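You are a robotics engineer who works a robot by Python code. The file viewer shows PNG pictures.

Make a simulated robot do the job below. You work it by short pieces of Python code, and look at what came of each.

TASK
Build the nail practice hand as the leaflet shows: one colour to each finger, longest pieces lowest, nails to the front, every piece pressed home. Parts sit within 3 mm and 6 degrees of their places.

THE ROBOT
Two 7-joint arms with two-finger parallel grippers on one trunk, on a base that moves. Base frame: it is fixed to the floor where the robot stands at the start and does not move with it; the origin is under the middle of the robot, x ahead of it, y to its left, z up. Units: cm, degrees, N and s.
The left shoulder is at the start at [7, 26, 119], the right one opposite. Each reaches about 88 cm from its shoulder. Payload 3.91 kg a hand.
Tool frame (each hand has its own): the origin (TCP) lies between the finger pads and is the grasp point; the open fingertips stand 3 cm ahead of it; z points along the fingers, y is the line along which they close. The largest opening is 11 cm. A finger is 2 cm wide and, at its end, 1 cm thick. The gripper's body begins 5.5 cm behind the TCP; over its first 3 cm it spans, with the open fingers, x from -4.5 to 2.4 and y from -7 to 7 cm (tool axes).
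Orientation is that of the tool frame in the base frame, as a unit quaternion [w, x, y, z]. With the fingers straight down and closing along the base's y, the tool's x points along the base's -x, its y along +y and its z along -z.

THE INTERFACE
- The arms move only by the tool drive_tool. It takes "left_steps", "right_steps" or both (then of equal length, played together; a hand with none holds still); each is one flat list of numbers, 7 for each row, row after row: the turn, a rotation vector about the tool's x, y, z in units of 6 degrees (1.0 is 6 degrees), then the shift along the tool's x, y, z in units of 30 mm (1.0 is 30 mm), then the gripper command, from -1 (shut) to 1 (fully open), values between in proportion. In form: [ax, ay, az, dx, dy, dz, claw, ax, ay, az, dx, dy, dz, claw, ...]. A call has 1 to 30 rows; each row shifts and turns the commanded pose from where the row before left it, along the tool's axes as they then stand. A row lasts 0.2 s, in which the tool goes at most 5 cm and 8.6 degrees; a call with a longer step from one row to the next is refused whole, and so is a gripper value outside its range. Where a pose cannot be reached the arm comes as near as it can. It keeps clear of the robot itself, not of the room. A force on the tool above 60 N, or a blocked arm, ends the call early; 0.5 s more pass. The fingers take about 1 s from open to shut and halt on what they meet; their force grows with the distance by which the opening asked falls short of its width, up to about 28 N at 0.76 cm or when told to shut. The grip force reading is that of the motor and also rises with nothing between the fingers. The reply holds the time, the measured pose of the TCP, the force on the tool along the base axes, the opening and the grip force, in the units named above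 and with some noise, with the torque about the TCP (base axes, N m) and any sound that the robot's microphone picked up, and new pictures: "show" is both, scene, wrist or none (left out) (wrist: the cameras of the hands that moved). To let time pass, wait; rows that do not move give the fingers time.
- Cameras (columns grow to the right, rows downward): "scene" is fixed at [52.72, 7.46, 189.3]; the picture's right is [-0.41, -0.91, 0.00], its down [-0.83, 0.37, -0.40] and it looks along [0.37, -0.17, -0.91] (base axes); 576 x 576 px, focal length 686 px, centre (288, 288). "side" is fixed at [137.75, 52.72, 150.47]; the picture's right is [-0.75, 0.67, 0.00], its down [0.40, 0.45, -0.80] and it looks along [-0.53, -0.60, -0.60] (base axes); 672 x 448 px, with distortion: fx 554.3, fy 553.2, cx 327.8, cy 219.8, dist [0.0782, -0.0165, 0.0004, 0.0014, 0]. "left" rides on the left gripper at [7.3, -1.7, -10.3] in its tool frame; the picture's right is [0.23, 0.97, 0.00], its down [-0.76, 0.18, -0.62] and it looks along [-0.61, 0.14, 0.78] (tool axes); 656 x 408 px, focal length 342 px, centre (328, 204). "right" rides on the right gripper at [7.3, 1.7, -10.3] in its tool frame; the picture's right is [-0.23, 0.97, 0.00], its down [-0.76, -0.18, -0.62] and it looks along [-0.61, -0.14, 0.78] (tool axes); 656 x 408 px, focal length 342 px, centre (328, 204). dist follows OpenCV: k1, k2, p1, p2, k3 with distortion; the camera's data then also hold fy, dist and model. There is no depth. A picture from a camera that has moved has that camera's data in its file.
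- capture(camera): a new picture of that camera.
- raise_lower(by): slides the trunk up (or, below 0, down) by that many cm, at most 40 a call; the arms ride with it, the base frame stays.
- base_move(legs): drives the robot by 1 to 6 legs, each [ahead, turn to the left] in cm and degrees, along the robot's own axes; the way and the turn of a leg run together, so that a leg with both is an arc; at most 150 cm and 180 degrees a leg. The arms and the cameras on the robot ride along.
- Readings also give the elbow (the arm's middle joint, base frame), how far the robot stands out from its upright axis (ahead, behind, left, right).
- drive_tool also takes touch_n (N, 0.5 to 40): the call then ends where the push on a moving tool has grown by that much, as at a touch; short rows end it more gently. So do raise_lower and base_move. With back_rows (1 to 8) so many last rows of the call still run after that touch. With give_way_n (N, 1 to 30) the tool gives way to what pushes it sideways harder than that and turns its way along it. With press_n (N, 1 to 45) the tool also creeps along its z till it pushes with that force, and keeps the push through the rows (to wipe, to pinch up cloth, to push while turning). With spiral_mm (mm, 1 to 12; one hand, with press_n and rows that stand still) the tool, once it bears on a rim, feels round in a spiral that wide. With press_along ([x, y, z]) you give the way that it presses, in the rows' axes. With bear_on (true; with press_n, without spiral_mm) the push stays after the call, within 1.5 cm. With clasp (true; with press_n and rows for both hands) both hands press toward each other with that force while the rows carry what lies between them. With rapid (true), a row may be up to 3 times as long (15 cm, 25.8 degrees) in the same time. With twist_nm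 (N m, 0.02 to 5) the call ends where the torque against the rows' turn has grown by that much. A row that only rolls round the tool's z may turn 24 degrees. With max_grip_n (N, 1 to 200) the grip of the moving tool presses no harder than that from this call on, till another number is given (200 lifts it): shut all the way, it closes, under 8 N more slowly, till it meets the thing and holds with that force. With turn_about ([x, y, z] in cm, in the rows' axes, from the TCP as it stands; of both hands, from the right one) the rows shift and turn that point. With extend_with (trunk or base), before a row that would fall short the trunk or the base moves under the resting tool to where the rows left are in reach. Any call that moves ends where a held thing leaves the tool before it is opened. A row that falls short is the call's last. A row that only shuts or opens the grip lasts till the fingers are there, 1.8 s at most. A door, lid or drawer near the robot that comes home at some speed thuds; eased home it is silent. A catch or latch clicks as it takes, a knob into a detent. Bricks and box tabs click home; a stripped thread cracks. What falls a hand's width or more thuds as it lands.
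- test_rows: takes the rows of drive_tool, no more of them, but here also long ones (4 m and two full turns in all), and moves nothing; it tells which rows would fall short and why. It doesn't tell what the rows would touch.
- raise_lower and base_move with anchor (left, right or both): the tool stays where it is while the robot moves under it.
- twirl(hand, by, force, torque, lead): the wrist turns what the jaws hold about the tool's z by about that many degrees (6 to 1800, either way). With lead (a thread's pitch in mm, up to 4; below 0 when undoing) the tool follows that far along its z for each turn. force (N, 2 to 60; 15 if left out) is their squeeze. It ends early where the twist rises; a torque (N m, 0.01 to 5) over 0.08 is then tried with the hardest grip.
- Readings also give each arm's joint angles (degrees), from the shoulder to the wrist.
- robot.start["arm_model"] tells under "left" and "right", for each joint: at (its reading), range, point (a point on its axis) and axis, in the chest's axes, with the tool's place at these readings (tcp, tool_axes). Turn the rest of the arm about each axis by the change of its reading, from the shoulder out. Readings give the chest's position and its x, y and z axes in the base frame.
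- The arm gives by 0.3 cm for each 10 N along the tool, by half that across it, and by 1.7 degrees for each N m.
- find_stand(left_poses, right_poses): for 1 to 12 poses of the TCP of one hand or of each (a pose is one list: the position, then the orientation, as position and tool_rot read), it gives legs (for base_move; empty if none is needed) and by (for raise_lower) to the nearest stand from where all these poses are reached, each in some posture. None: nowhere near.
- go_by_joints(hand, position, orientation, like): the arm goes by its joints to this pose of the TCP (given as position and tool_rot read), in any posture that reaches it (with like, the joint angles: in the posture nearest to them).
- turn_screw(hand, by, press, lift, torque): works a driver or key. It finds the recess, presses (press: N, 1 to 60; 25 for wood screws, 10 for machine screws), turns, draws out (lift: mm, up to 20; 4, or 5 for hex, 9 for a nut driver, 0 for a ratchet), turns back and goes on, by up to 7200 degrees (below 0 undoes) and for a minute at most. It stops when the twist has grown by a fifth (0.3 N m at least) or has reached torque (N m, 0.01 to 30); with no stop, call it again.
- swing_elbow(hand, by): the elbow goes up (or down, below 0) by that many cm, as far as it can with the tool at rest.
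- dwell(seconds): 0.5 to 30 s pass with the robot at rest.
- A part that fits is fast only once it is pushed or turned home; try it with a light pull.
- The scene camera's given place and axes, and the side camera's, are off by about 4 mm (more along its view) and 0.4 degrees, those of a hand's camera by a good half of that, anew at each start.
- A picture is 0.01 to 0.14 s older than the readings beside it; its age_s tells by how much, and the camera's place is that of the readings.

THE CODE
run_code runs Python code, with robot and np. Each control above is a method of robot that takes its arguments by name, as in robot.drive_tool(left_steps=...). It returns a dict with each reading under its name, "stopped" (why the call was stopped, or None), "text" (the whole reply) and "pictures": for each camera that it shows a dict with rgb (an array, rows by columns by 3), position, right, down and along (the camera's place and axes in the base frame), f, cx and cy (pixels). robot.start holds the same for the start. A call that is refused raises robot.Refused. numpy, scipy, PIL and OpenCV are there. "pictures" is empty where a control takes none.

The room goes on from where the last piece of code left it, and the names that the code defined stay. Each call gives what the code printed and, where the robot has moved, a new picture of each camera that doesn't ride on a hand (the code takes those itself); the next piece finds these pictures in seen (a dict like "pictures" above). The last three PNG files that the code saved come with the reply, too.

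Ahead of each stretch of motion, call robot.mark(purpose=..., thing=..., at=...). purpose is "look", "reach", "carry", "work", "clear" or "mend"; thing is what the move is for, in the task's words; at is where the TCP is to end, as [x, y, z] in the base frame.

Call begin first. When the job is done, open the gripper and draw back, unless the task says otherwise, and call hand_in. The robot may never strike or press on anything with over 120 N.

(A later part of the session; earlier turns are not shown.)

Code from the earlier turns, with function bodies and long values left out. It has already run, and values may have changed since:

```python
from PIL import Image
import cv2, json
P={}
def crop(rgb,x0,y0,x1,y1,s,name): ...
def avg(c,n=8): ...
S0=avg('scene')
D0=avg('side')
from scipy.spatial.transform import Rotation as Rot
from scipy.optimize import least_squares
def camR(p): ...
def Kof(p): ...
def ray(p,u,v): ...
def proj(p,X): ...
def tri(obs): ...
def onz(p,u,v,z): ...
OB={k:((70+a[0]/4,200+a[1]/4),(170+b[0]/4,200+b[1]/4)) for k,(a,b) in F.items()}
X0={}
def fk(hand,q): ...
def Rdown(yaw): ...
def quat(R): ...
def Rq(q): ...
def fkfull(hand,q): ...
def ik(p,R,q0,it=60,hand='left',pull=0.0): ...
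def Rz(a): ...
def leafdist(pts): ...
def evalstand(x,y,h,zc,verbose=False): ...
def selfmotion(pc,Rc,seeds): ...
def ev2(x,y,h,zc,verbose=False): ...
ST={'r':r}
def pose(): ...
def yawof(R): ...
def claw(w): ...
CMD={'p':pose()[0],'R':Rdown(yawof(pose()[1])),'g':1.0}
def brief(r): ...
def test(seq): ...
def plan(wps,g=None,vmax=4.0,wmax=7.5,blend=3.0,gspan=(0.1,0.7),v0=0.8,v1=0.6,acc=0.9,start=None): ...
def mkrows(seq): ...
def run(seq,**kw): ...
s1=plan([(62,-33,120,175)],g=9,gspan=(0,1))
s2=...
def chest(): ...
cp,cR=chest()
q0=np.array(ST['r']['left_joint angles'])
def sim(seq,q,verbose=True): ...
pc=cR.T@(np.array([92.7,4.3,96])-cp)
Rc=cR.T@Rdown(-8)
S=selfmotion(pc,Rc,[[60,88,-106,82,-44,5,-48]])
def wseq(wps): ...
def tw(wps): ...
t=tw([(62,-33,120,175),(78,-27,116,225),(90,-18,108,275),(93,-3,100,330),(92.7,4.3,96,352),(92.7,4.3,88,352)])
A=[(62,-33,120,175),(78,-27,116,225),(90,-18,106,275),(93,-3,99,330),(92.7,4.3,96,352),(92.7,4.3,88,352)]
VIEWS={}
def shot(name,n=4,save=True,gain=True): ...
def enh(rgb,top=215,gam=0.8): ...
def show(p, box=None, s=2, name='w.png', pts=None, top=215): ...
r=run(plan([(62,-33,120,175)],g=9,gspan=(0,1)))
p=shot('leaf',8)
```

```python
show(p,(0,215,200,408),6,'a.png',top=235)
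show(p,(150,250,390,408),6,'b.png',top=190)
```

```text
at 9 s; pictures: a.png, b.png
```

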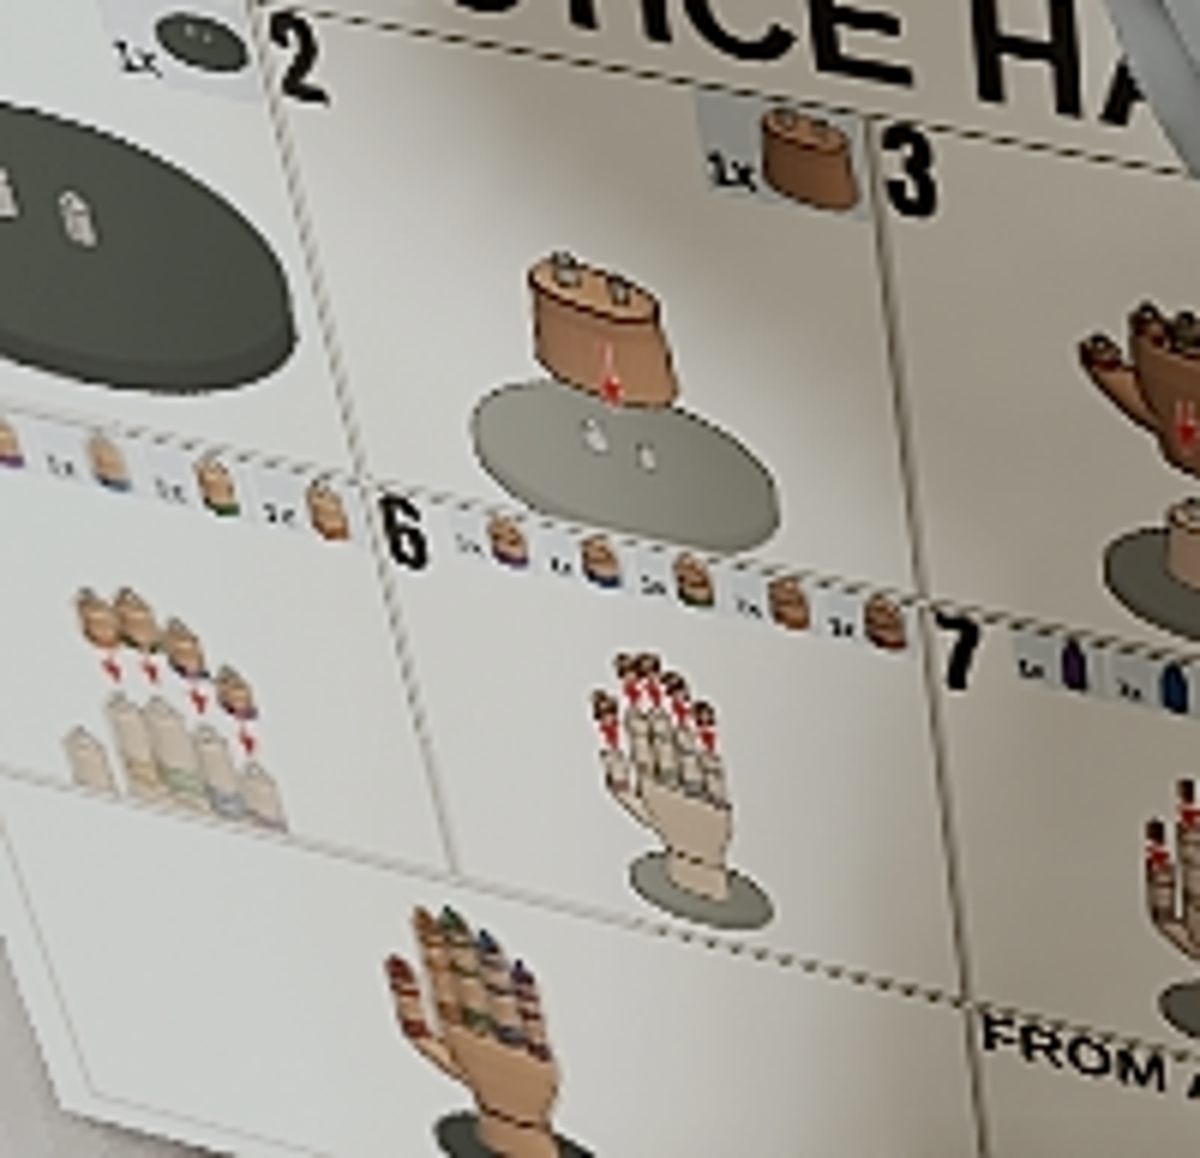

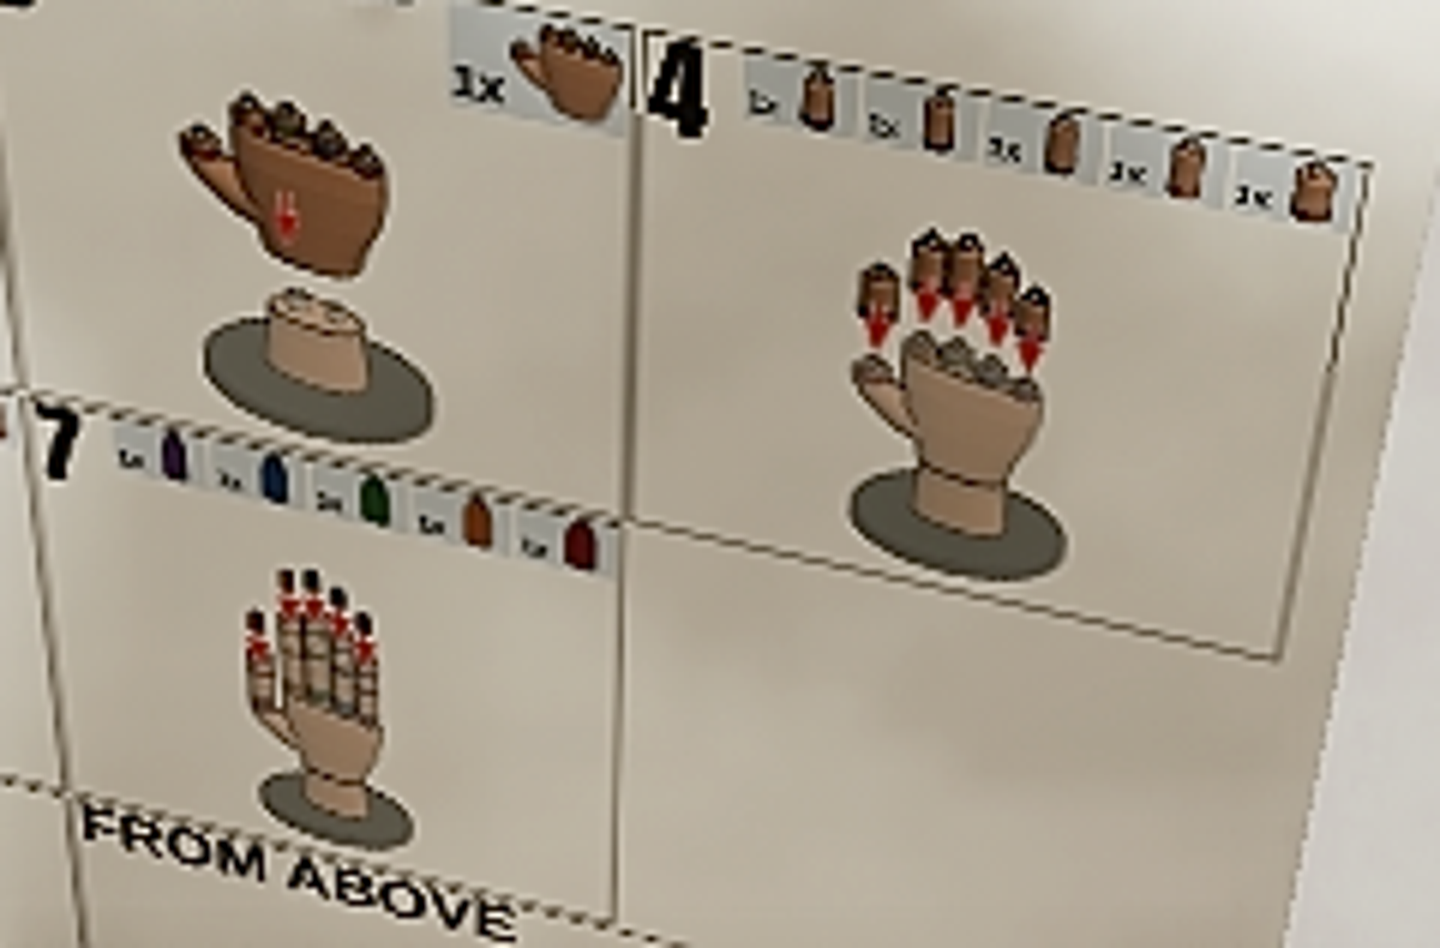

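```python
seq=plan([(78,-27,116,225),(90,-18,106,275),(93,-5,99,325)],g=6.5,blend=[9,9],vmax=4.2,wmax=8,gspan=(0,0.8))
t=test(seq)
if 'every row' in t['text']:
    r=run(seq); print(r['left_joint angles'],r['chest position'],r['left_elbow'])
    p=shot('w1')
```

```text
23 every row is in reach
t 14.2 p [93.34, -5.25, 98.98] yaw -35.17 tilt [-0.25 -0.04] F [-0.2, 0.0, 0.0] T [0.0, -0.02, 0.0] w 6.49 gf 0.0 stop None
    ["left joints allow a turn about the tool's z of: [100.0, -230.0]"]
[123.1, 88.1, -134.6, 91.9, -78.6, 1.0, -66.8] [20.22, -15.03, 130.25] [78.68, 12.4, 130.09]
at 14 s; pictures: scene, side, w.png
```

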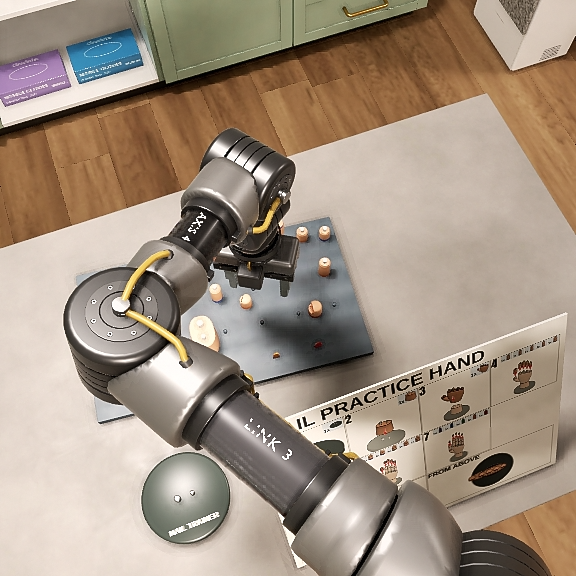

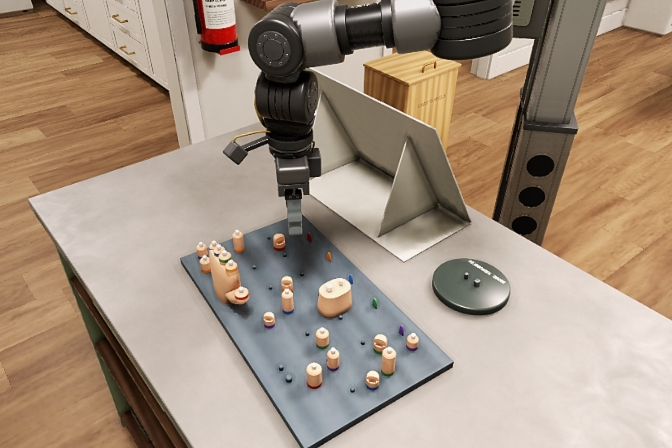

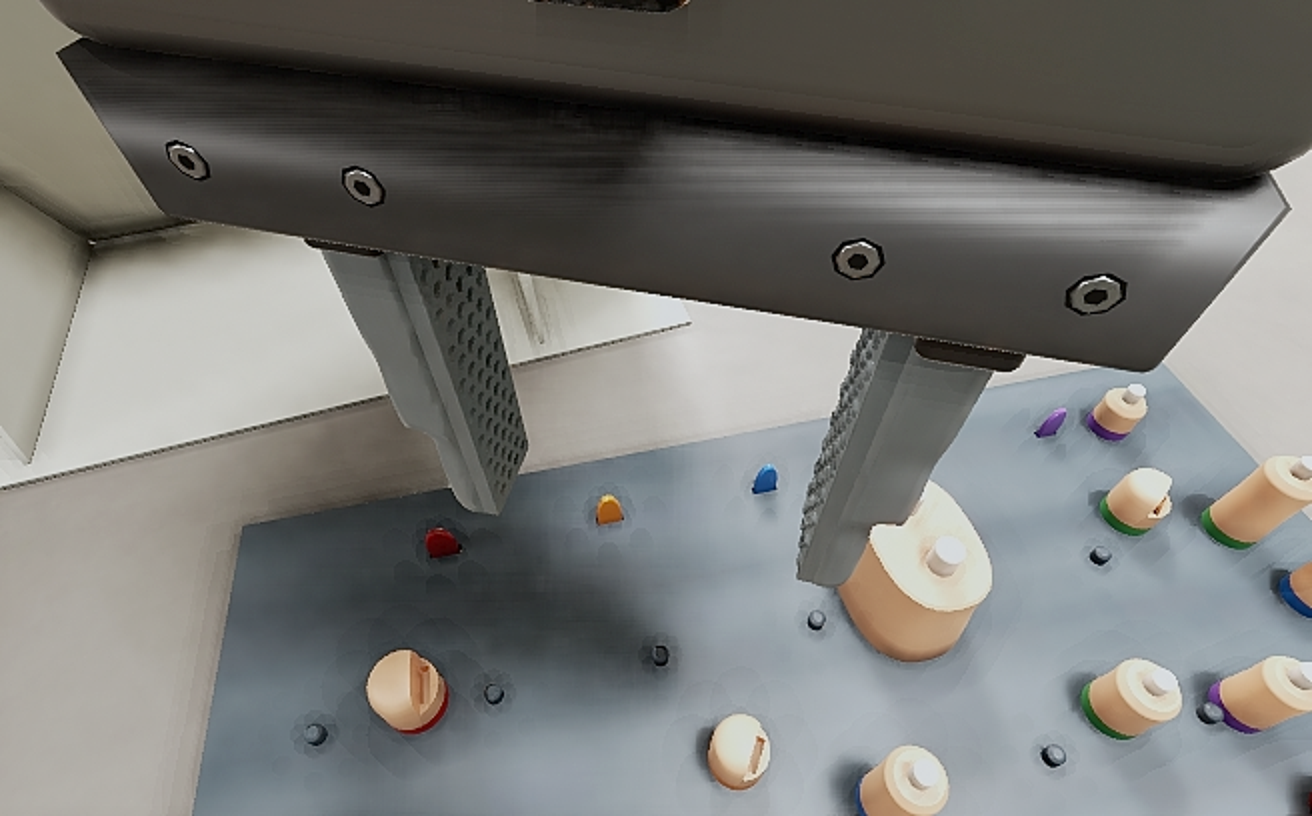

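```python
p=VIEWS['w1']
pts=proj(p,np.array(list(X0.values())))
show(p,(130,220,400,408),5,'a.png',pts=pts,top=255)
show(p,(400,170,656,408),5,'b.png',pts=pts,top=255)
for k in ['leaf','w1']:
    v=VIEWS[k]; print(v['R'].T@(v['position']-v['tcp'])); np.set_printoptions(precision=4); print(camR(v)@v['R']); np.set_printoptions(precision=2)
print(ST['r']['text'])
```

```text
[  7.22  -1.69 -10.2 ]
[[ 0.2301  0.9732 -0.0016]
 [-0.762   0.1792 -0.6223]
 [-0.6053  0.1445  0.7828]]
[  7.16  -1.82 -10.3 ]
[[ 0.2297  0.9733 -0.0025]
 [-0.7614  0.1781 -0.6234]
 [-0.6063  0.1451  0.7819]]
clock: 14.2
left_position: [93.34, -5.25, 98.98]
left_tool_rot: [0.001, 0.953, -0.302, -0.002]
left_ft_force: [-0.2, 0.0, 0.0]
left_wrist_torque: [0.0, -0.02, 0.0]
left_gripper_width: 6.49
left_gripper_force: 0.0
left_joint angles: [123.1, 88.1, -134.6, 91.9, -78.6, 1.0, -66.8]
left_elbow: [78.68, 12.4, 130.09]
right_position: [28.23, -52.9, 119.76]
right_tool_rot: [0.0, 0.461, 0.888, 0.0]
right_ft_force: [0.3, 0.1, -0.2]
right_wrist_torque: [-0.02, -0.01, 0.01]
right_gripper_width: 11.03
right_gripper_force: 0.0
right_joint angles: [121.7, 25.3, -90.8, 137.9, -76.2, 28.4, -154.1]
right_elbow: [9.64, -68.37, 149.22]
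left joints allow a turn about the tool's z of: [100.0, -230.0]
trunk travel left (down, up): [-81.7, 12.3]
robot x, y, heading: [20.22, -14.87, -55.0]
stands out: [45.2, 28.4, 72.1, 45.9]
chest position: [20.22, -15.03, 130.25]
chest axes: [[0.5754, -0.8179, -0.0002], [0.8179, 0.5754, -0.0002], [0.0003, -0.0001, 1.0]]
at 14 s; pictures: a.png, b.png
```

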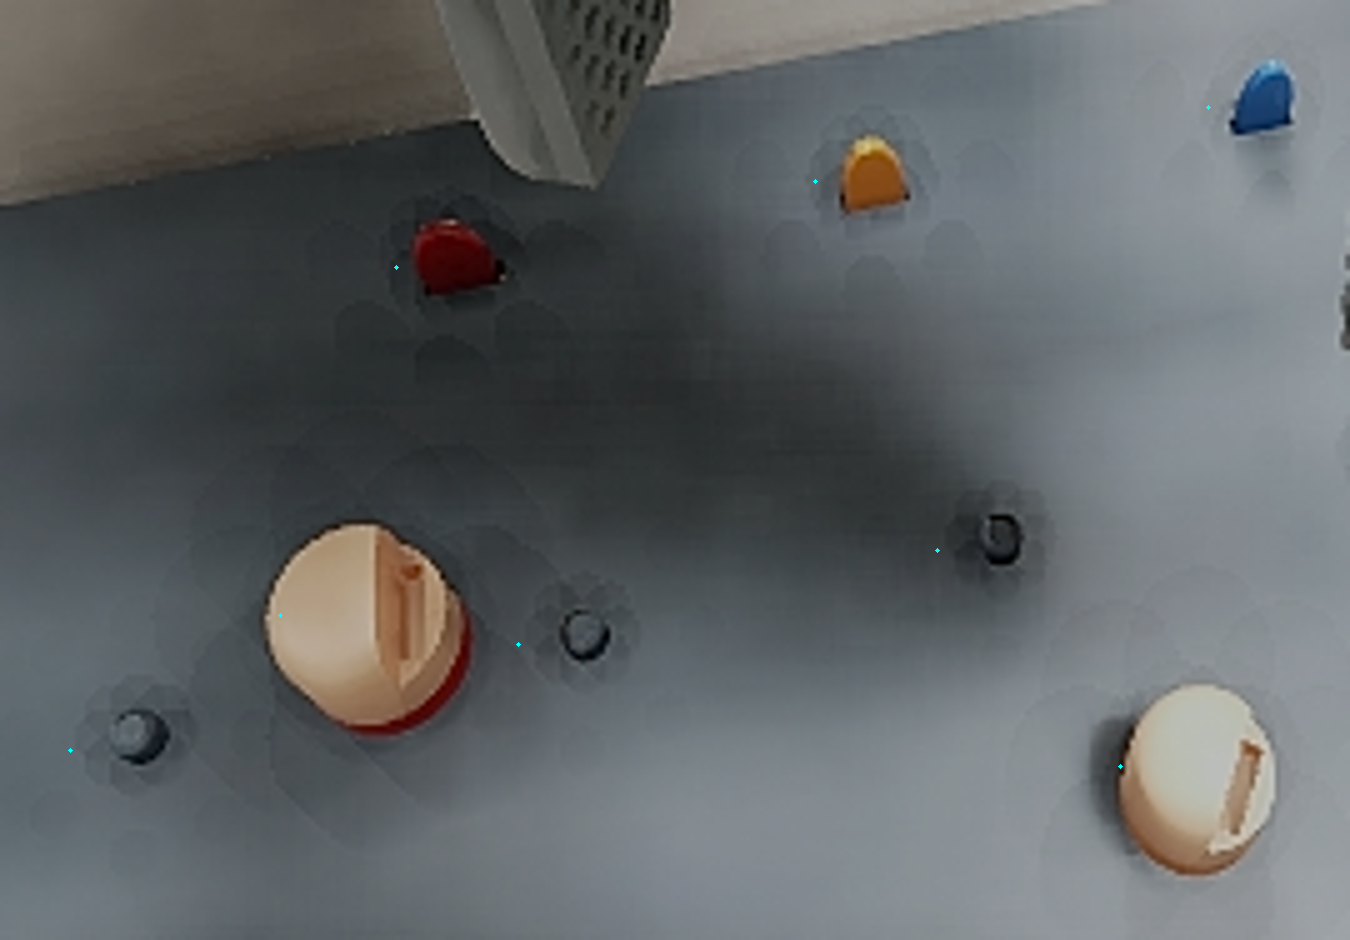

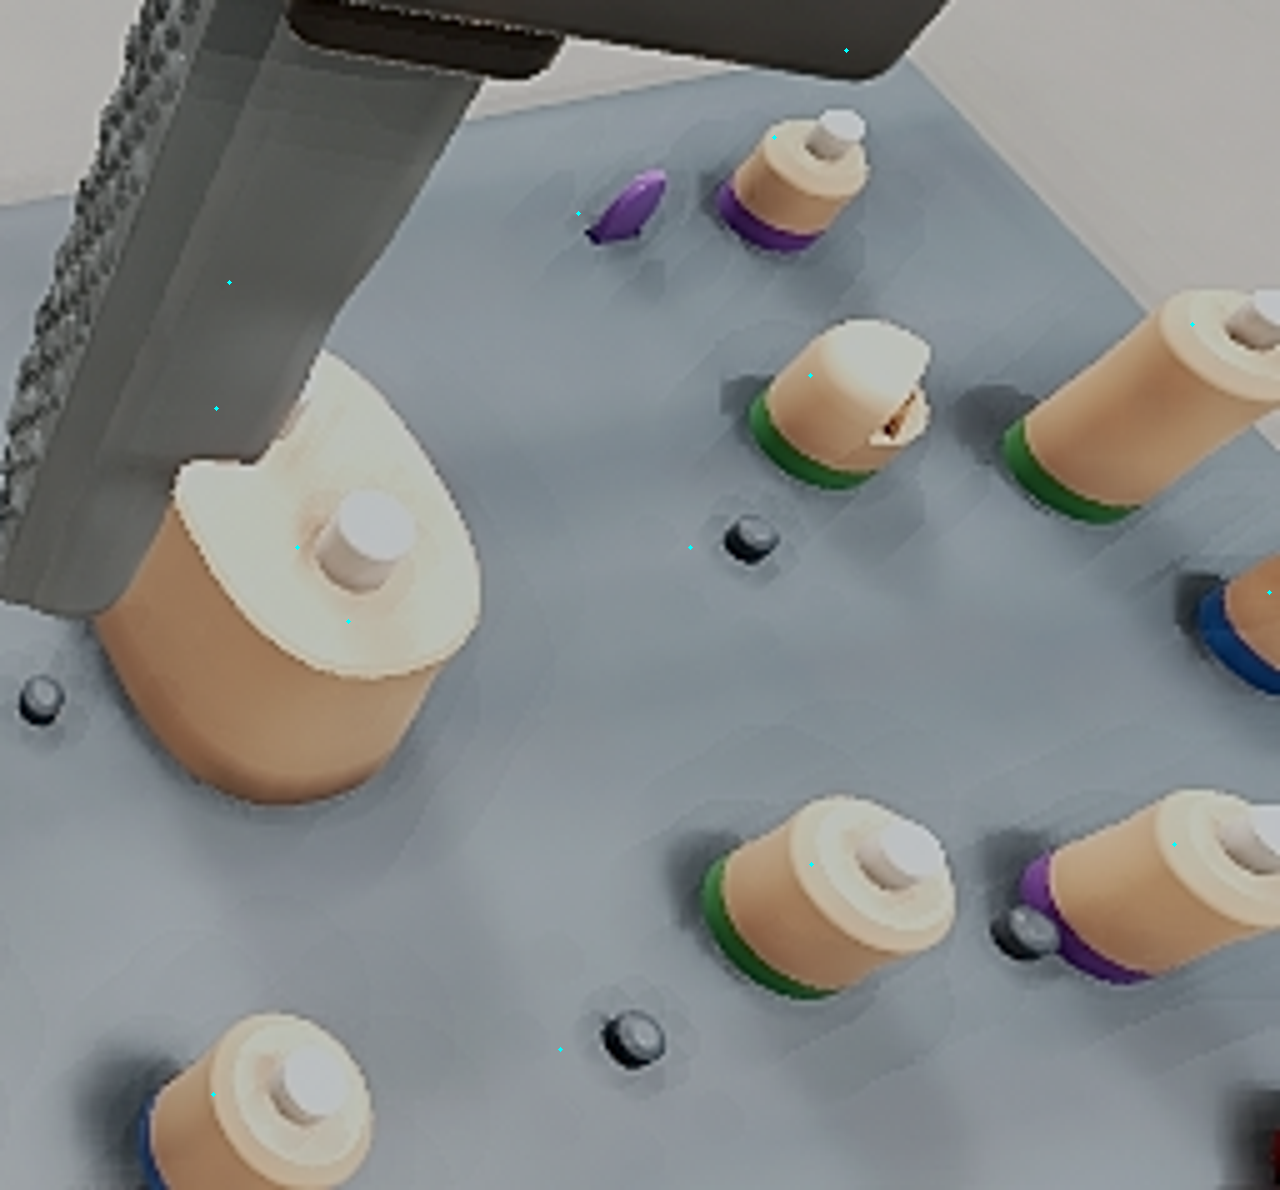

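```python
OBS=[]  # (view, point, u, v) in true picture coordinates
def add(view,box,s,d):
    for k,(x,y) in d.items():
        global OBS
        OBS=[o for o in OBS if not(o[0]==view and o[1]==k)]
        OBS.append((view,k,656-(box[0]+x/s),408-(box[1]+y/s)))
add('w1',(130,220),5,dict(e11=(135,733),e10=(584,631),e8=(1001,533)))
add('w1',(400,170),5,dict(e12=(42,692),e5=(754,531),e4=(637,1033),e13=(1030,930),wB=(372,522),purM=(842,127),grnM=(912,852),bluL=(314,1077)))
for v,k,u,w in OBS:
    if k in X0: print(k,onz(VIEWS[v],u,w,X0[k][2])-X0[k])
```

```text
e11 [0.11 0.87 0.  ]
e10 [0.18 0.93 0.  ]
e8 [0.12 0.99 0.  ]
e5 [0.17 1.21 0.  ]
e4 [0.23 1.13 0.  ]
wB [0.07 1.17 0.  ]
purM [0.27 1.33 0.  ]
grnM [0.38 1.34 0.  ]
bluL [0.29 1.19 0.  ]
at 14 s; pictures: none, as the robot has not moved
```

```python
ph=np.radians(13.24);pt=np.radians(38.55)
MR=np.array([[np.sin(ph),np.cos(ph),0],[-np.cos(pt)*np.cos(ph),np.cos(pt)*np.sin(ph),-np.sin(pt)],[-np.sin(pt)*np.cos(ph),np.sin(pt)*np.sin(ph),np.cos(pt)]])
MP=np.array([7.3,-1.718,-10.28])
def tcp_of(p):
    R=camR(p).T@MR; return np.array(p['position'])-R@MP,R
def sync(p=None,verbose=True):
    if p is None: p=robot.capture(camera='left')['pictures']['left']
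    t,R=tcp_of(p); y=yawof(R); y+=360*round((CMD['yaw']-y)/360)
    CMD['p'],CMD['R'],CMD['yaw']=t,R,y
    if verbose: print('  cam-tcp',t,'yaw %.2f'%y,'tilt',np.degrees([R[0,2],R[1,2]]))
for k in ['leaf','w1']: print(tcp_of(VIEWS[k])[0],VIEWS[k]['tcp'])
print(tcp_of(P['left'])[0])
sync()
robot.mark(purpose='reach',thing='wrist piece',at=[92.8,5.4,88])
seq=plan([(92.8,5.4,96,349),(92.8,5.4,93,351)],g=6.0,blend=4)
t=test(seq)
if 'every row' in t['text']:
    r=run(seq); print(r['left_joint angles'],r['chest position'],r['left_elbow'])
    p=shot('w2'); sync(p)
```

```text
[ 62.2  -33.14 119.84] [ 62.14 -33.19 119.93]
[93.27 -5.11 99.  ] [93.34 -5.25 98.98]
[ 51.34 -37.94 121.41]
  cam-tcp [93.27 -5.11 99.  ] yaw 324.87 tilt [-0.32 -0.17]
8 every row is in reach
t 16.5 p [92.86, 5.41, 92.96] yaw -9.18 tilt [0.35 0.09] F [0.7, -0.5, 0.6] T [0.02, -0.01, 0.02] w 6.01 gf 0.1 stop None
    ["left joints allow a turn about the tool's z of: [120.0, -230.0]"]
[104.3, 98.0, -127.5, 85.7, -66.3, -0.6, -55.9] [20.16, -15.19, 131.58] [75.09, 17.54, 128.95]
  cam-tcp [92.81  5.33 93.04] yaw 350.86 tilt [0.48 0.03]
at 17 s; pictures: scene, side, w.png
```

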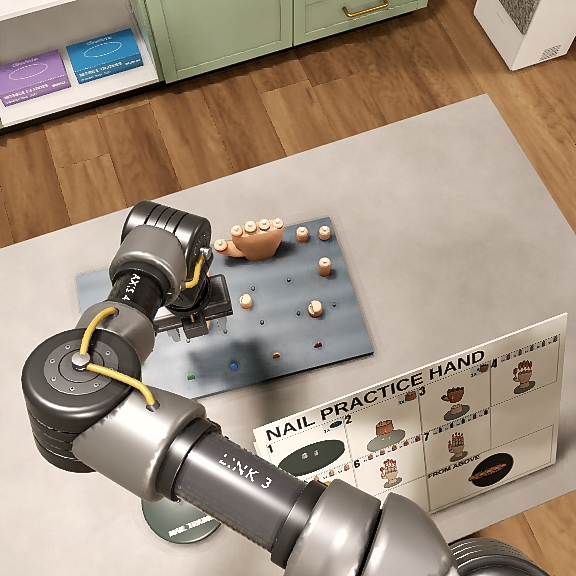

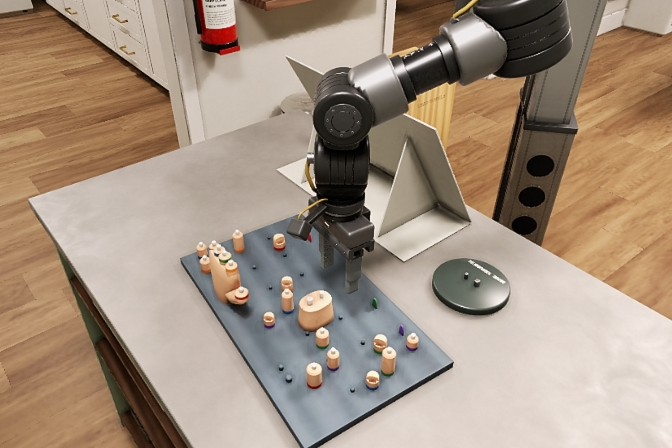

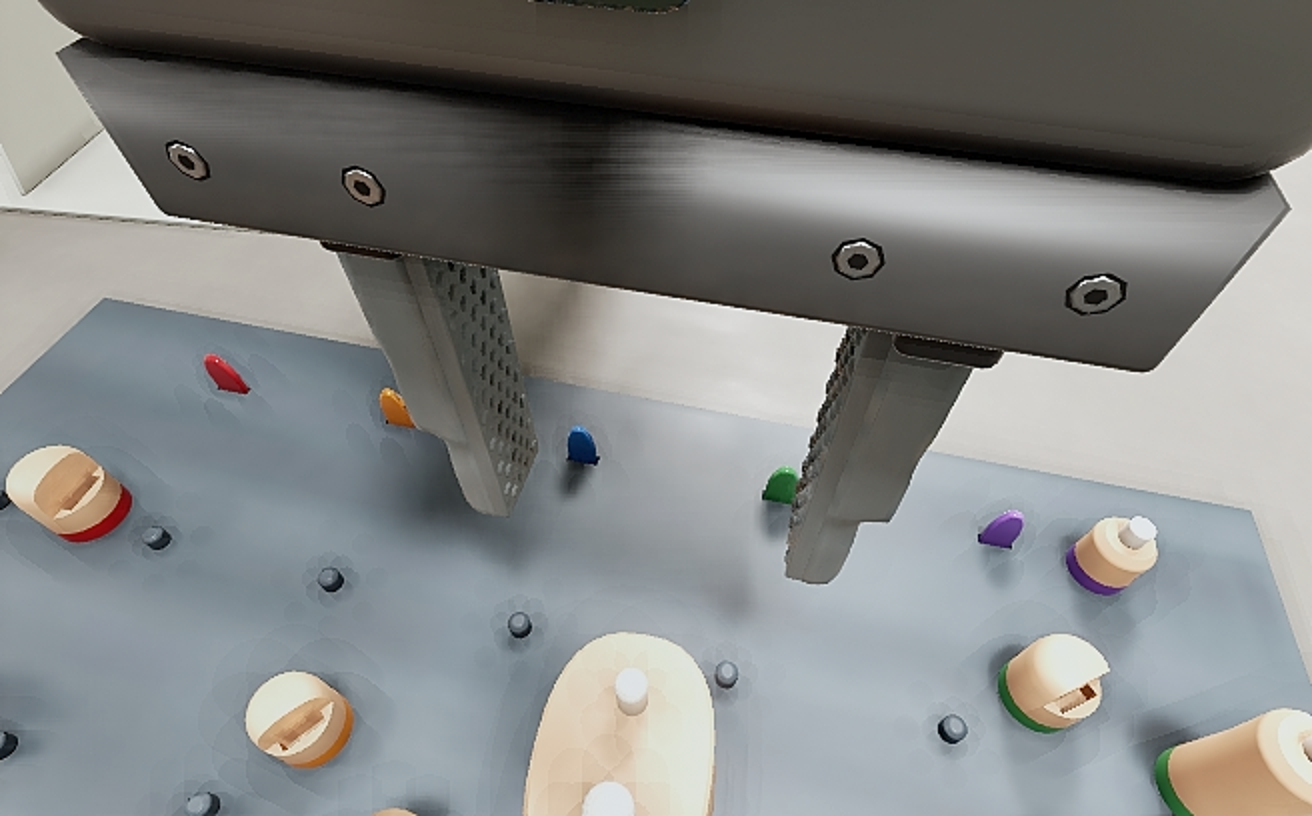

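```python
D1=avg('side',4)
a=Image.fromarray(D0['rgb'][220:400,190:430]).resize((960,720),Image.LANCZOS);b=Image.fromarray(D1['rgb'][220:400,190:430]).resize((960,720),Image.LANCZOS)
im=Image.new('RGB',(960,1440));im.paste(a,(0,0));im.paste(b,(0,720));im.save('c.png')
p=VIEWS['w2']
show(p,(0,160,330,408),4,'a.png',top=255)
show(p,(230,200,656,408),3,'b.png',top=255)
print(ST['r']['text'])
```

```text
clock: 16.5
left_position: [92.86, 5.41, 92.96]
left_tool_rot: [-0.001, 0.997, -0.08, 0.003]
left_ft_force: [0.7, -0.5, 0.6]
left_wrist_torque: [0.02, -0.01, 0.02]
left_gripper_width: 6.01
left_gripper_force: 0.1
left_joint angles: [104.3, 98.0, -127.5, 85.7, -66.3, -0.6, -55.9]
left_elbow: [75.09, 17.54, 128.95]
right_position: [28.22, -52.88, 119.77]
right_tool_rot: [0.0, 0.461, 0.888, 0.0]
right_ft_force: [0.2, -0.8, 0.1]
right_wrist_torque: [0.01, 0.03, 0.01]
right_gripper_width: 11.03
right_gripper_force: 0.1
right_joint angles: [120.1, 25.0, -91.6, 138.6, -75.9, 26.1, -153.5]
right_elbow: [9.57, -68.9, 149.5]
left joints allow a turn about the tool's z of: [120.0, -230.0]
trunk travel left (down, up): [-82.0, 12.0]
robot x, y, heading: [20.21, -14.86, -55.0]
stands out: [45.8, 28.4, 80.2, 45.8]
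chest position: [20.16, -15.19, 131.58]
chest axes: [[0.5754, -0.8179, 0.0], [0.8179, 0.5754, -0.0002], [0.0002, 0.0001, 1.0]]
at 17 s; pictures: c.png, a.png, b.png
```

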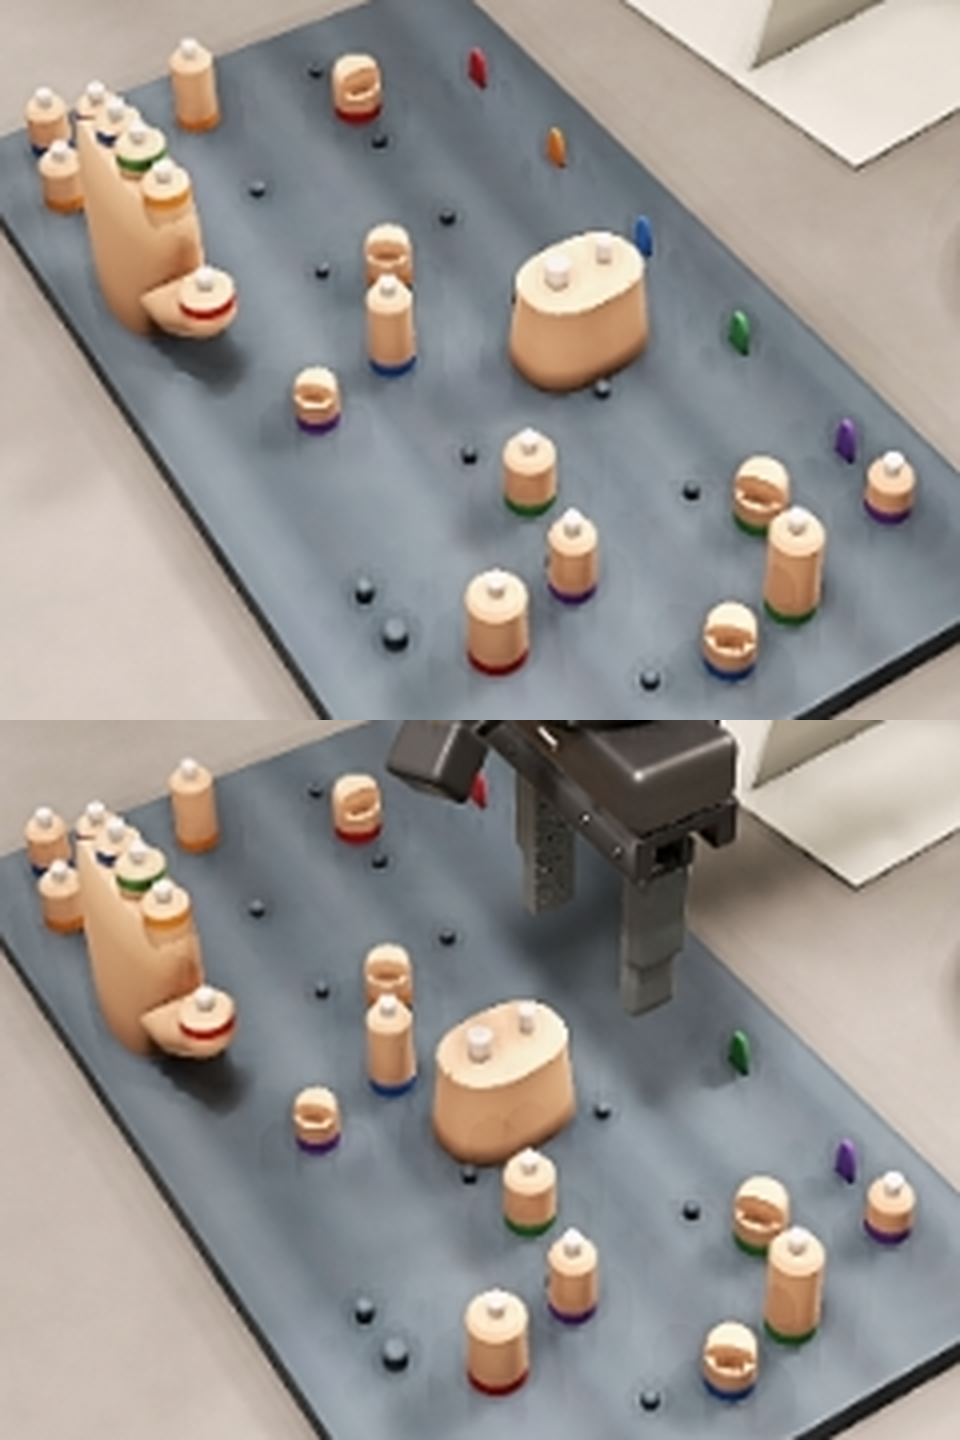

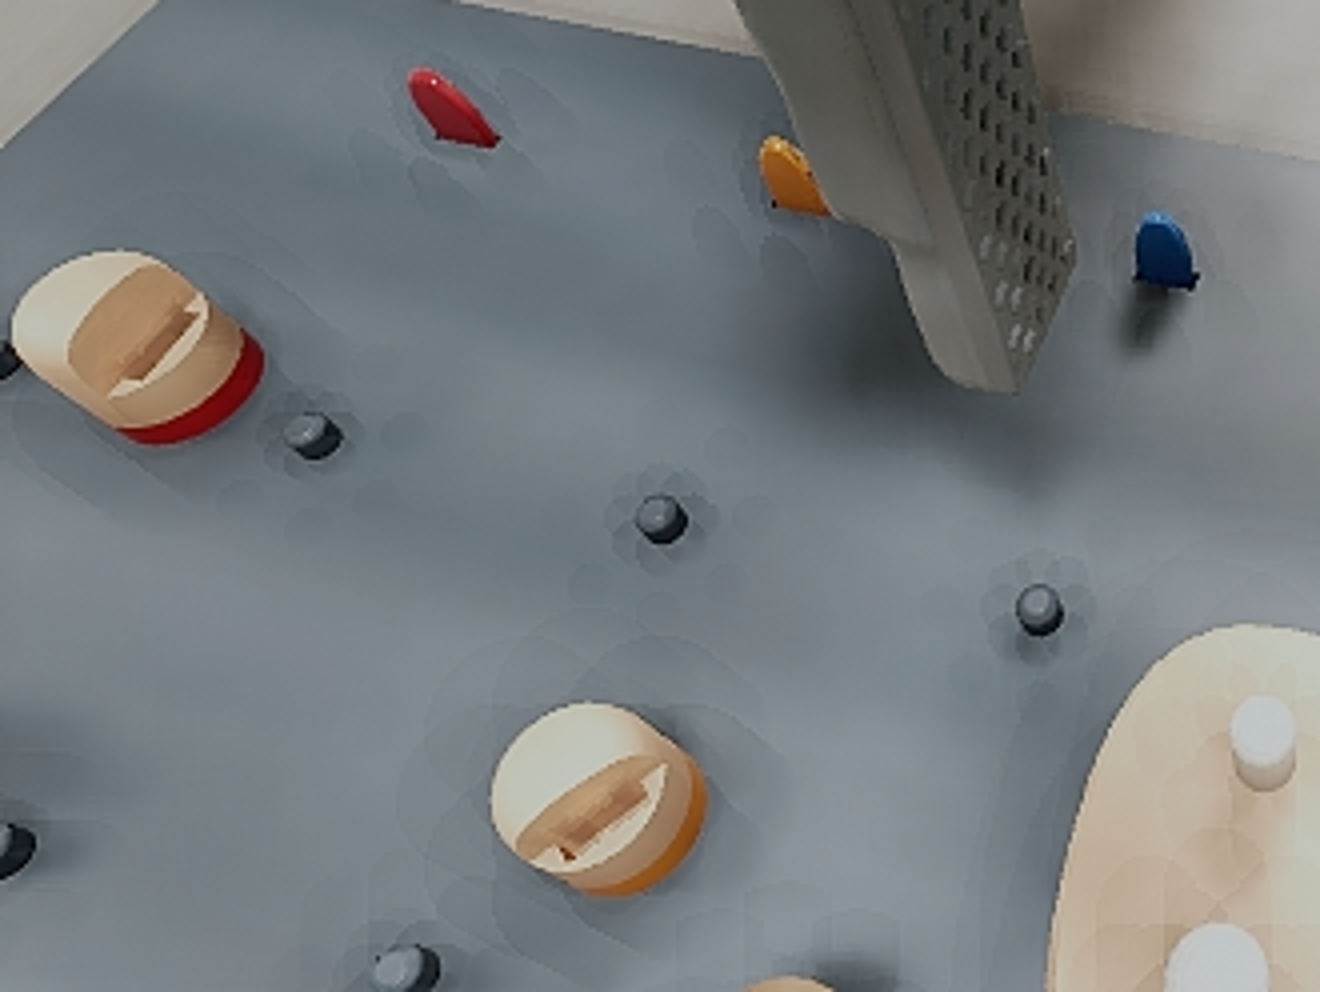

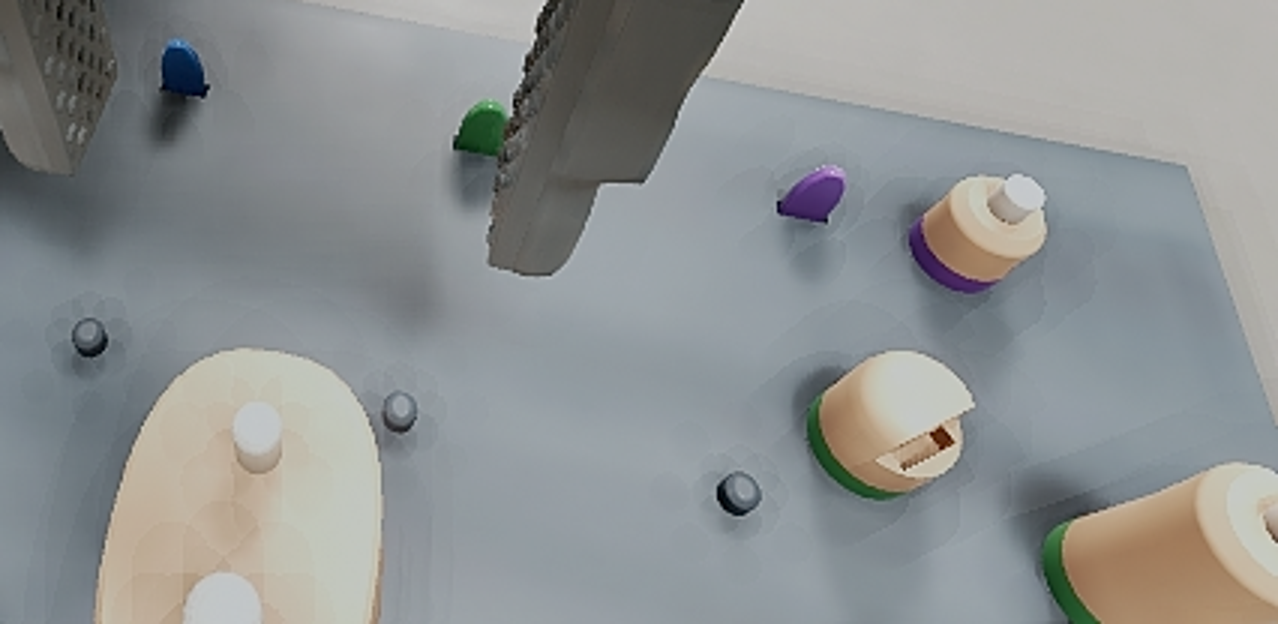

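```python
add('w2',(0,160),4,dict(e10=(308,431),e8=(657,513),e12=(1040,602),e7=(399,966),wS2=(1263,727),wB2=(1217,972)))
add('w2',(230,200),3,dict(e6=(400,406),e5=(740,489),purM=(1024,190),c4=(1187,167)))
add('w2',(0,0),2,dict(c3=(105,298)))
add('w1',(0,0),2,dict(c3=(243,525)))
add('leaf',(0,0),2,dict(e11=(520,397),e9=(488,333),orgL=(544,316),bluM=(591,285),e5=(226,323),grnL=(147,274),purM=(128,338),e3=(218,270)))
VIEWS['scene']=S0;VIEWS['side']=D0
FO=[]
for k,(a,b) in OB.items():
    if k.endswith('T') or k.endswith('N'): continue
    FO+= [('scene',k,*a),('side',k,*b)]
FO+=[('scene','e12',70+620/4,200+524/4),('scene','e13',70+296/4,200+460/4),('side','wS2',190+526/4,220+(1013-720)/4),('side','wB2',190+480/4,220+(1037-720)/4)]
CAL={'mount':np.zeros(6),'scene':np.zeros(6),'side':np.zeros(6)}
def adj(name,cal=None,dv=None):
    cal=cal or CAL;p=VIEWS[name] if isinstance(name,str) else name;q=dict(p)
    if isinstance(name,str) and name in('scene','side'):
        d=cal[name];R=camR(p)@Rot.from_rotvec(np.radians(d[3:])).as_matrix();pos=np.array(p['position'])+d[:3]
    else:
        t,Rt=tcp_of(p);d=cal['mount']
        if dv is not None: t=t+dv[:3];Rt=Rot.from_rotvec(np.radians(dv[3:])).as_matrix()@Rt
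        R=MR@Rot.from_rotvec(np.radians(d[3:])).as_matrix()@Rt.T;pos=t+Rt@(MP+d[:3])
    q['position']=pos;q['right'],q['down'],q['along']=R;return q
def toolcam(cal=None):
    d=(cal or CAL)['mount'];R=MR@Rot.from_rotvec(np.radians(d[3:])).as_matrix()
    return dict(position=MP+d[:3],right=R[0],down=R[1],along=R[2],f=341.9,cx=328.,cy=204.)
tc=toolcam()
for w,pts in [(10.96,[(441,431),(408,492),(907,523),(906,600)]),(9.54,[(470,435),(438,499),(872,518),(870,595)]),(6.49,[(528,446),(499,514),(797,577)]),(6.01,[(537,447),(508,516),(785,575)])]:
    print(w/2,[onz(tc,656-u/2,408-v/2,3.0)[:2] for u,v in pts])
PT={k:v.copy() for k,v in X0.items()}
def ba(extra=None,sp=0.04,sr=0.06,verbose=True):
    allo=OBS+FO
    from collections import Counter
    cnt=Counter(o[1] for o in allo);allo=[o for o in allo if cnt[o[1]]>=2]
    names=sorted({o[1] for o in allo});hv=sorted({o[0] for o in allo}-{'scene','side'})
    for k in names:
        if k not in PT: PT[k]=tri([(adj(o[0]),o[2],o[3]) for o in allo if o[1]==k])[0]
    byv={v:[o for o in allo if o[0]==v] for v in hv+['scene','side']}
    idx={k:i for i,k in enumerate(names)}
    def unpack(x):
        cal={'mount':x[:6],'scene':x[6:12],'side':x[12:18]};dv=x[18:18+6*len(hv)].reshape(-1,6);X=x[18+6*len(hv):].reshape(-1,3);return cal,dv,X
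    def res(x,rep=False):
        cal,dv,X=unpack(x);out=[]
        for v,os_ in byv.items():
            c=adj(v,cal,dv[hv.index(v)] if v in hv else None)
            e=proj(c,X[[idx[o[1]] for o in os_]])-np.array([o[2:] for o in os_])
            if rep: print(v,'rms %.2f'%np.sqrt((e**2).mean()),[(o[1],np.round(ee,1).tolist()) for o,ee in zip(os_,e) if np.linalg.norm(ee)>1.0],dv[hv.index(v)] if v in hv else '')
            out.append(e.ravel()/0.4)
        out+=[cal['mount']/[.2,.2,.2,.25,.25,.25],cal['scene']/[.4,.4,.6,.4,.4,.4],cal['side']/[.5,.5,.5,.4,.4,.4],(dv/[sp,sp,sp,sr,sr,sr]).ravel()]
        if extra: out.append(extra(cal,{k:X[i] for k,i in idx.items()}))
        return np.concatenate(out)
    x0=np.r_[CAL['mount'],CAL['scene'],CAL['side'],np.zeros(6*len(hv)),np.array([PT[k] for k in names]).ravel()]
    s=least_squares(res,x0,loss='soft_l1',f_scale=2.0)
    cal,dv,X=unpack(s.x);CAL.update({k:v.copy() for k,v in cal.items()})
    for k in names: PT[k]=X[idx[k]].copy()
    C=np.linalg.inv(s.jac.T@s.jac)
    if verbose: res(s.x,True);print(CAL);print('sd mount',np.sqrt(np.diag(C))[:6])
ba()
for k in PT: print(k,PT[k],end='; ')
```

```text
5.48 [array([-1.12,  5.6 ]), array([0.65, 5.61]), array([-1.13, -5.38]), array([ 0.69, -5.37])]
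4.77 [array([-1.17,  4.87]), array([0.66, 4.87]), array([-1.08, -4.63]), array([ 0.75, -4.66])]
3.245 [array([-1.18,  3.4 ]), array([0.71, 3.4 ]), array([ 0.69, -3.17])]
3.005 [array([-1.2 ,  3.19]), array([0.71, 3.19]), array([ 0.71, -2.92])]
leaf rms 0.23 [] [ 0.   -0.   -0.   -0.01 -0.   -0.  ]
w1 rms 0.19 [] [-0.01 -0.04 -0.01 -0.    0.    0.01]
w2 rms 0.13 [] [ 0.01  0.04  0.02 -0.01  0.01 -0.  ]
scene rms 0.22 [] 
side rms 0.14 [] 
{'mount': array([ 0.25, -0.07, -0.  ,  0.02,  0.09,  0.04]), 'scene': array([ 0.63,  0.08, -0.41, -0.17,  0.2 , -0.16]), 'side': array([-0.09,  0.04,  0.21, -0.11,  0.26,  0.25])}
sd mount [0.12 0.11 0.19 0.08 0.13 0.16]
redL [105.56  14.04  87.22]; purL [101.57  13.68  87.05]; grnM [100.09   9.53  86.72]; grnL [96.2  19.64 88.21]; purM [90.14 19.04 86.01]; bluL [99.48  0.43 87.93]; orgL [ 96.54 -17.93  87.78]; orgM [104.03 -17.18  86.5 ]; bluM [102.63 -20.82  86.46]; purT [103.14   0.07  84.81]; orgT [95.9  -4.41 84.91]; redT [ 90.01 -14.24  85.35]; grnT [93.52 15.46 85.11]; bluT [99.02 19.23 84.83]; redN [ 84.32 -12.17  83.71]; orgN [85.39 -5.24 83.71]; bluN [86.5   1.68 83.6 ]; grnN [87.62  8.63 83.66]; purN [88.76 15.57 83.69]; wB [94.31  4.81 88.69]; wS [92.07  5.1  88.49]; pRed [105.67  -3.23  89.76]; pOrg [105.17  -6.19  93.1 ]; pGrn [104.79  -8.36  93.56]; pBlu [104.43 -10.61  93.2 ]; pPur [104.07 -12.87  92.49]; c1 [113.15  20.74  83.41]; c2 [105.9  -23.32  83.38]; c3 [ 80.45 -19.16  83.33]; c4 [87.65 24.95 83.3 ]; e1 [108.02  11.18  83.91]; e2 [107.66   8.93  83.95]; e3 [102.43  18.64  83.73]; e4 [100.47   6.46  83.78]; e5 [95.27 13.56 83.71]; e6 [94.31  7.47 83.86]; e7 [98.5  -5.7  83.79]; e8 [92.36 -4.69 83.81]; e9 [ 97.51 -11.8   83.82]; e10 [ 91.39 -10.76  83.78]; e11 [ 90.39 -16.87  83.73]; bB [71.63 17.55 84.71]; bS [71.56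 15.28 84.67]; e12 [93.31  1.41 83.81]; e13 [101.48  12.58  83.68]; wB2 [98.49  4.89 88.73]; wS2 [96.25  5.11 88.72];
at 17 s; pictures: none, as the robot has not moved
```

```python
FING=[(10.96,[(441,431),(408,492),(907,523),(906,600)]),(9.54,[(470,435),(438,499),(872,518),(870,595)])]
def extra(cal,X):
    tc=toolcam(cal);out=[]
    for w,pts in FING:
        q=np.array([onz(tc,656-u/2,408-v/2,3.0)[:2] for u,v in pts])
        out+=[q[:,0].mean()/0.05,q[:,1].mean()/0.03,((q[0,1]+q[1,1]-q[2,1]-q[3,1])/2-w)/0.08,(q[0,0]+q[1,0]-q[2,0]-q[3,0])/2/0.05]
    return np.array(out)
ba(extra)
def bp(view,box,s,pts,z):
    c=adj(view);return np.array([onz(c,656-(box[0]+x/s),408-(box[1]+y/s),z) for x,y in pts])
print(PT['wB2'],PT['wS2'],PT['wB'],PT['wS'],PT['bB'],PT['bS'],PT['c3'],PT['c4'])
def rectify(view,cx,cy,z,half=4,ppc=100,yaw=0,top=255):
    # top-down picture: up = direction yaw, on the plane z
    c=adj(view) if isinstance(view,str) else view;n=int(2*half*ppc)
    a=(np.arange(n)+0.5)/ppc-half;Uu,Vv=np.meshgrid(a,a)
    up=np.array([np.cos(np.radians(yaw)),np.sin(np.radians(yaw))]);rt=np.array([up[1],-up[0]])
    XY=np.array([cx,cy])+Uu[...,None]*rt-Vv[...,None]*up
    uv=proj(c,np.c_[XY.reshape(-1,2),np.full(n*n,z)]).reshape(n,n,2).astype(np.float32)-0.5
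    im=cv2.remap(c['rgb'],uv[...,0],uv[...,1],cv2.INTER_CUBIC)
    return enh(im,top,1.0)
def grid(im,ppc=100):
    im=im.copy();n=im.shape[0];c=n//2
    ov=im.copy()
    for k in range(-(c//ppc),c//ppc+1):
        col=(255,0,0) if k==0 else (0,120,255)
        cv2.line(ov,(c+k*ppc,0),(c+k*ppc,n),col,1);cv2.line(ov,(0,c+k*ppc),(n,c+k*ppc),col,1)
    return cv2.addWeighted(im,0.5,ov,0.5,0)
c=(PT['wB2']+PT['wS2'])/2;c0=(PT['wB']+PT['wS'])/2
Image.fromarray(np.hstack([grid(rectify('w2',c[0],c[1],87.9,yaw=-6)),grid(rectify('w1',c0[0],c0[1],87.9,yaw=-6))])).save('a.png')
print(c,c0)
```

```text
leaf rms 0.23 [] [ 0.    0.   -0.   -0.   -0.01 -0.  ]
w1 rms 0.19 [] [-0.01 -0.04 -0.01 -0.01  0.    0.01]
w2 rms 0.13 [] [ 0.01  0.04  0.01 -0.01  0.01 -0.  ]
scene rms 0.22 [] 
side rms 0.15 [] 
{'mount': array([ 0.24, -0.14,  0.02,  0.02,  0.1 ,  0.15]), 'scene': array([ 0.61,  0.08, -0.37, -0.16,  0.18, -0.25]), 'side': array([-0.13,  0.18,  0.23, -0.13,  0.24,  0.15])}
sd mount [0.06 0.03 0.06 0.07 0.11 0.1 ]
[98.48  4.96 88.7 ] [96.24  5.17 88.7 ] [94.29  4.86 88.66] [92.06  5.15 88.46] [71.58 17.57 84.68] [71.51 15.3  84.65] [ 80.47 -19.15  83.29] [87.6  25.01 83.26]
[97.36  5.06 88.7 ] [93.18  5.01 88.56]
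at 17 s; pictures: a.png
```

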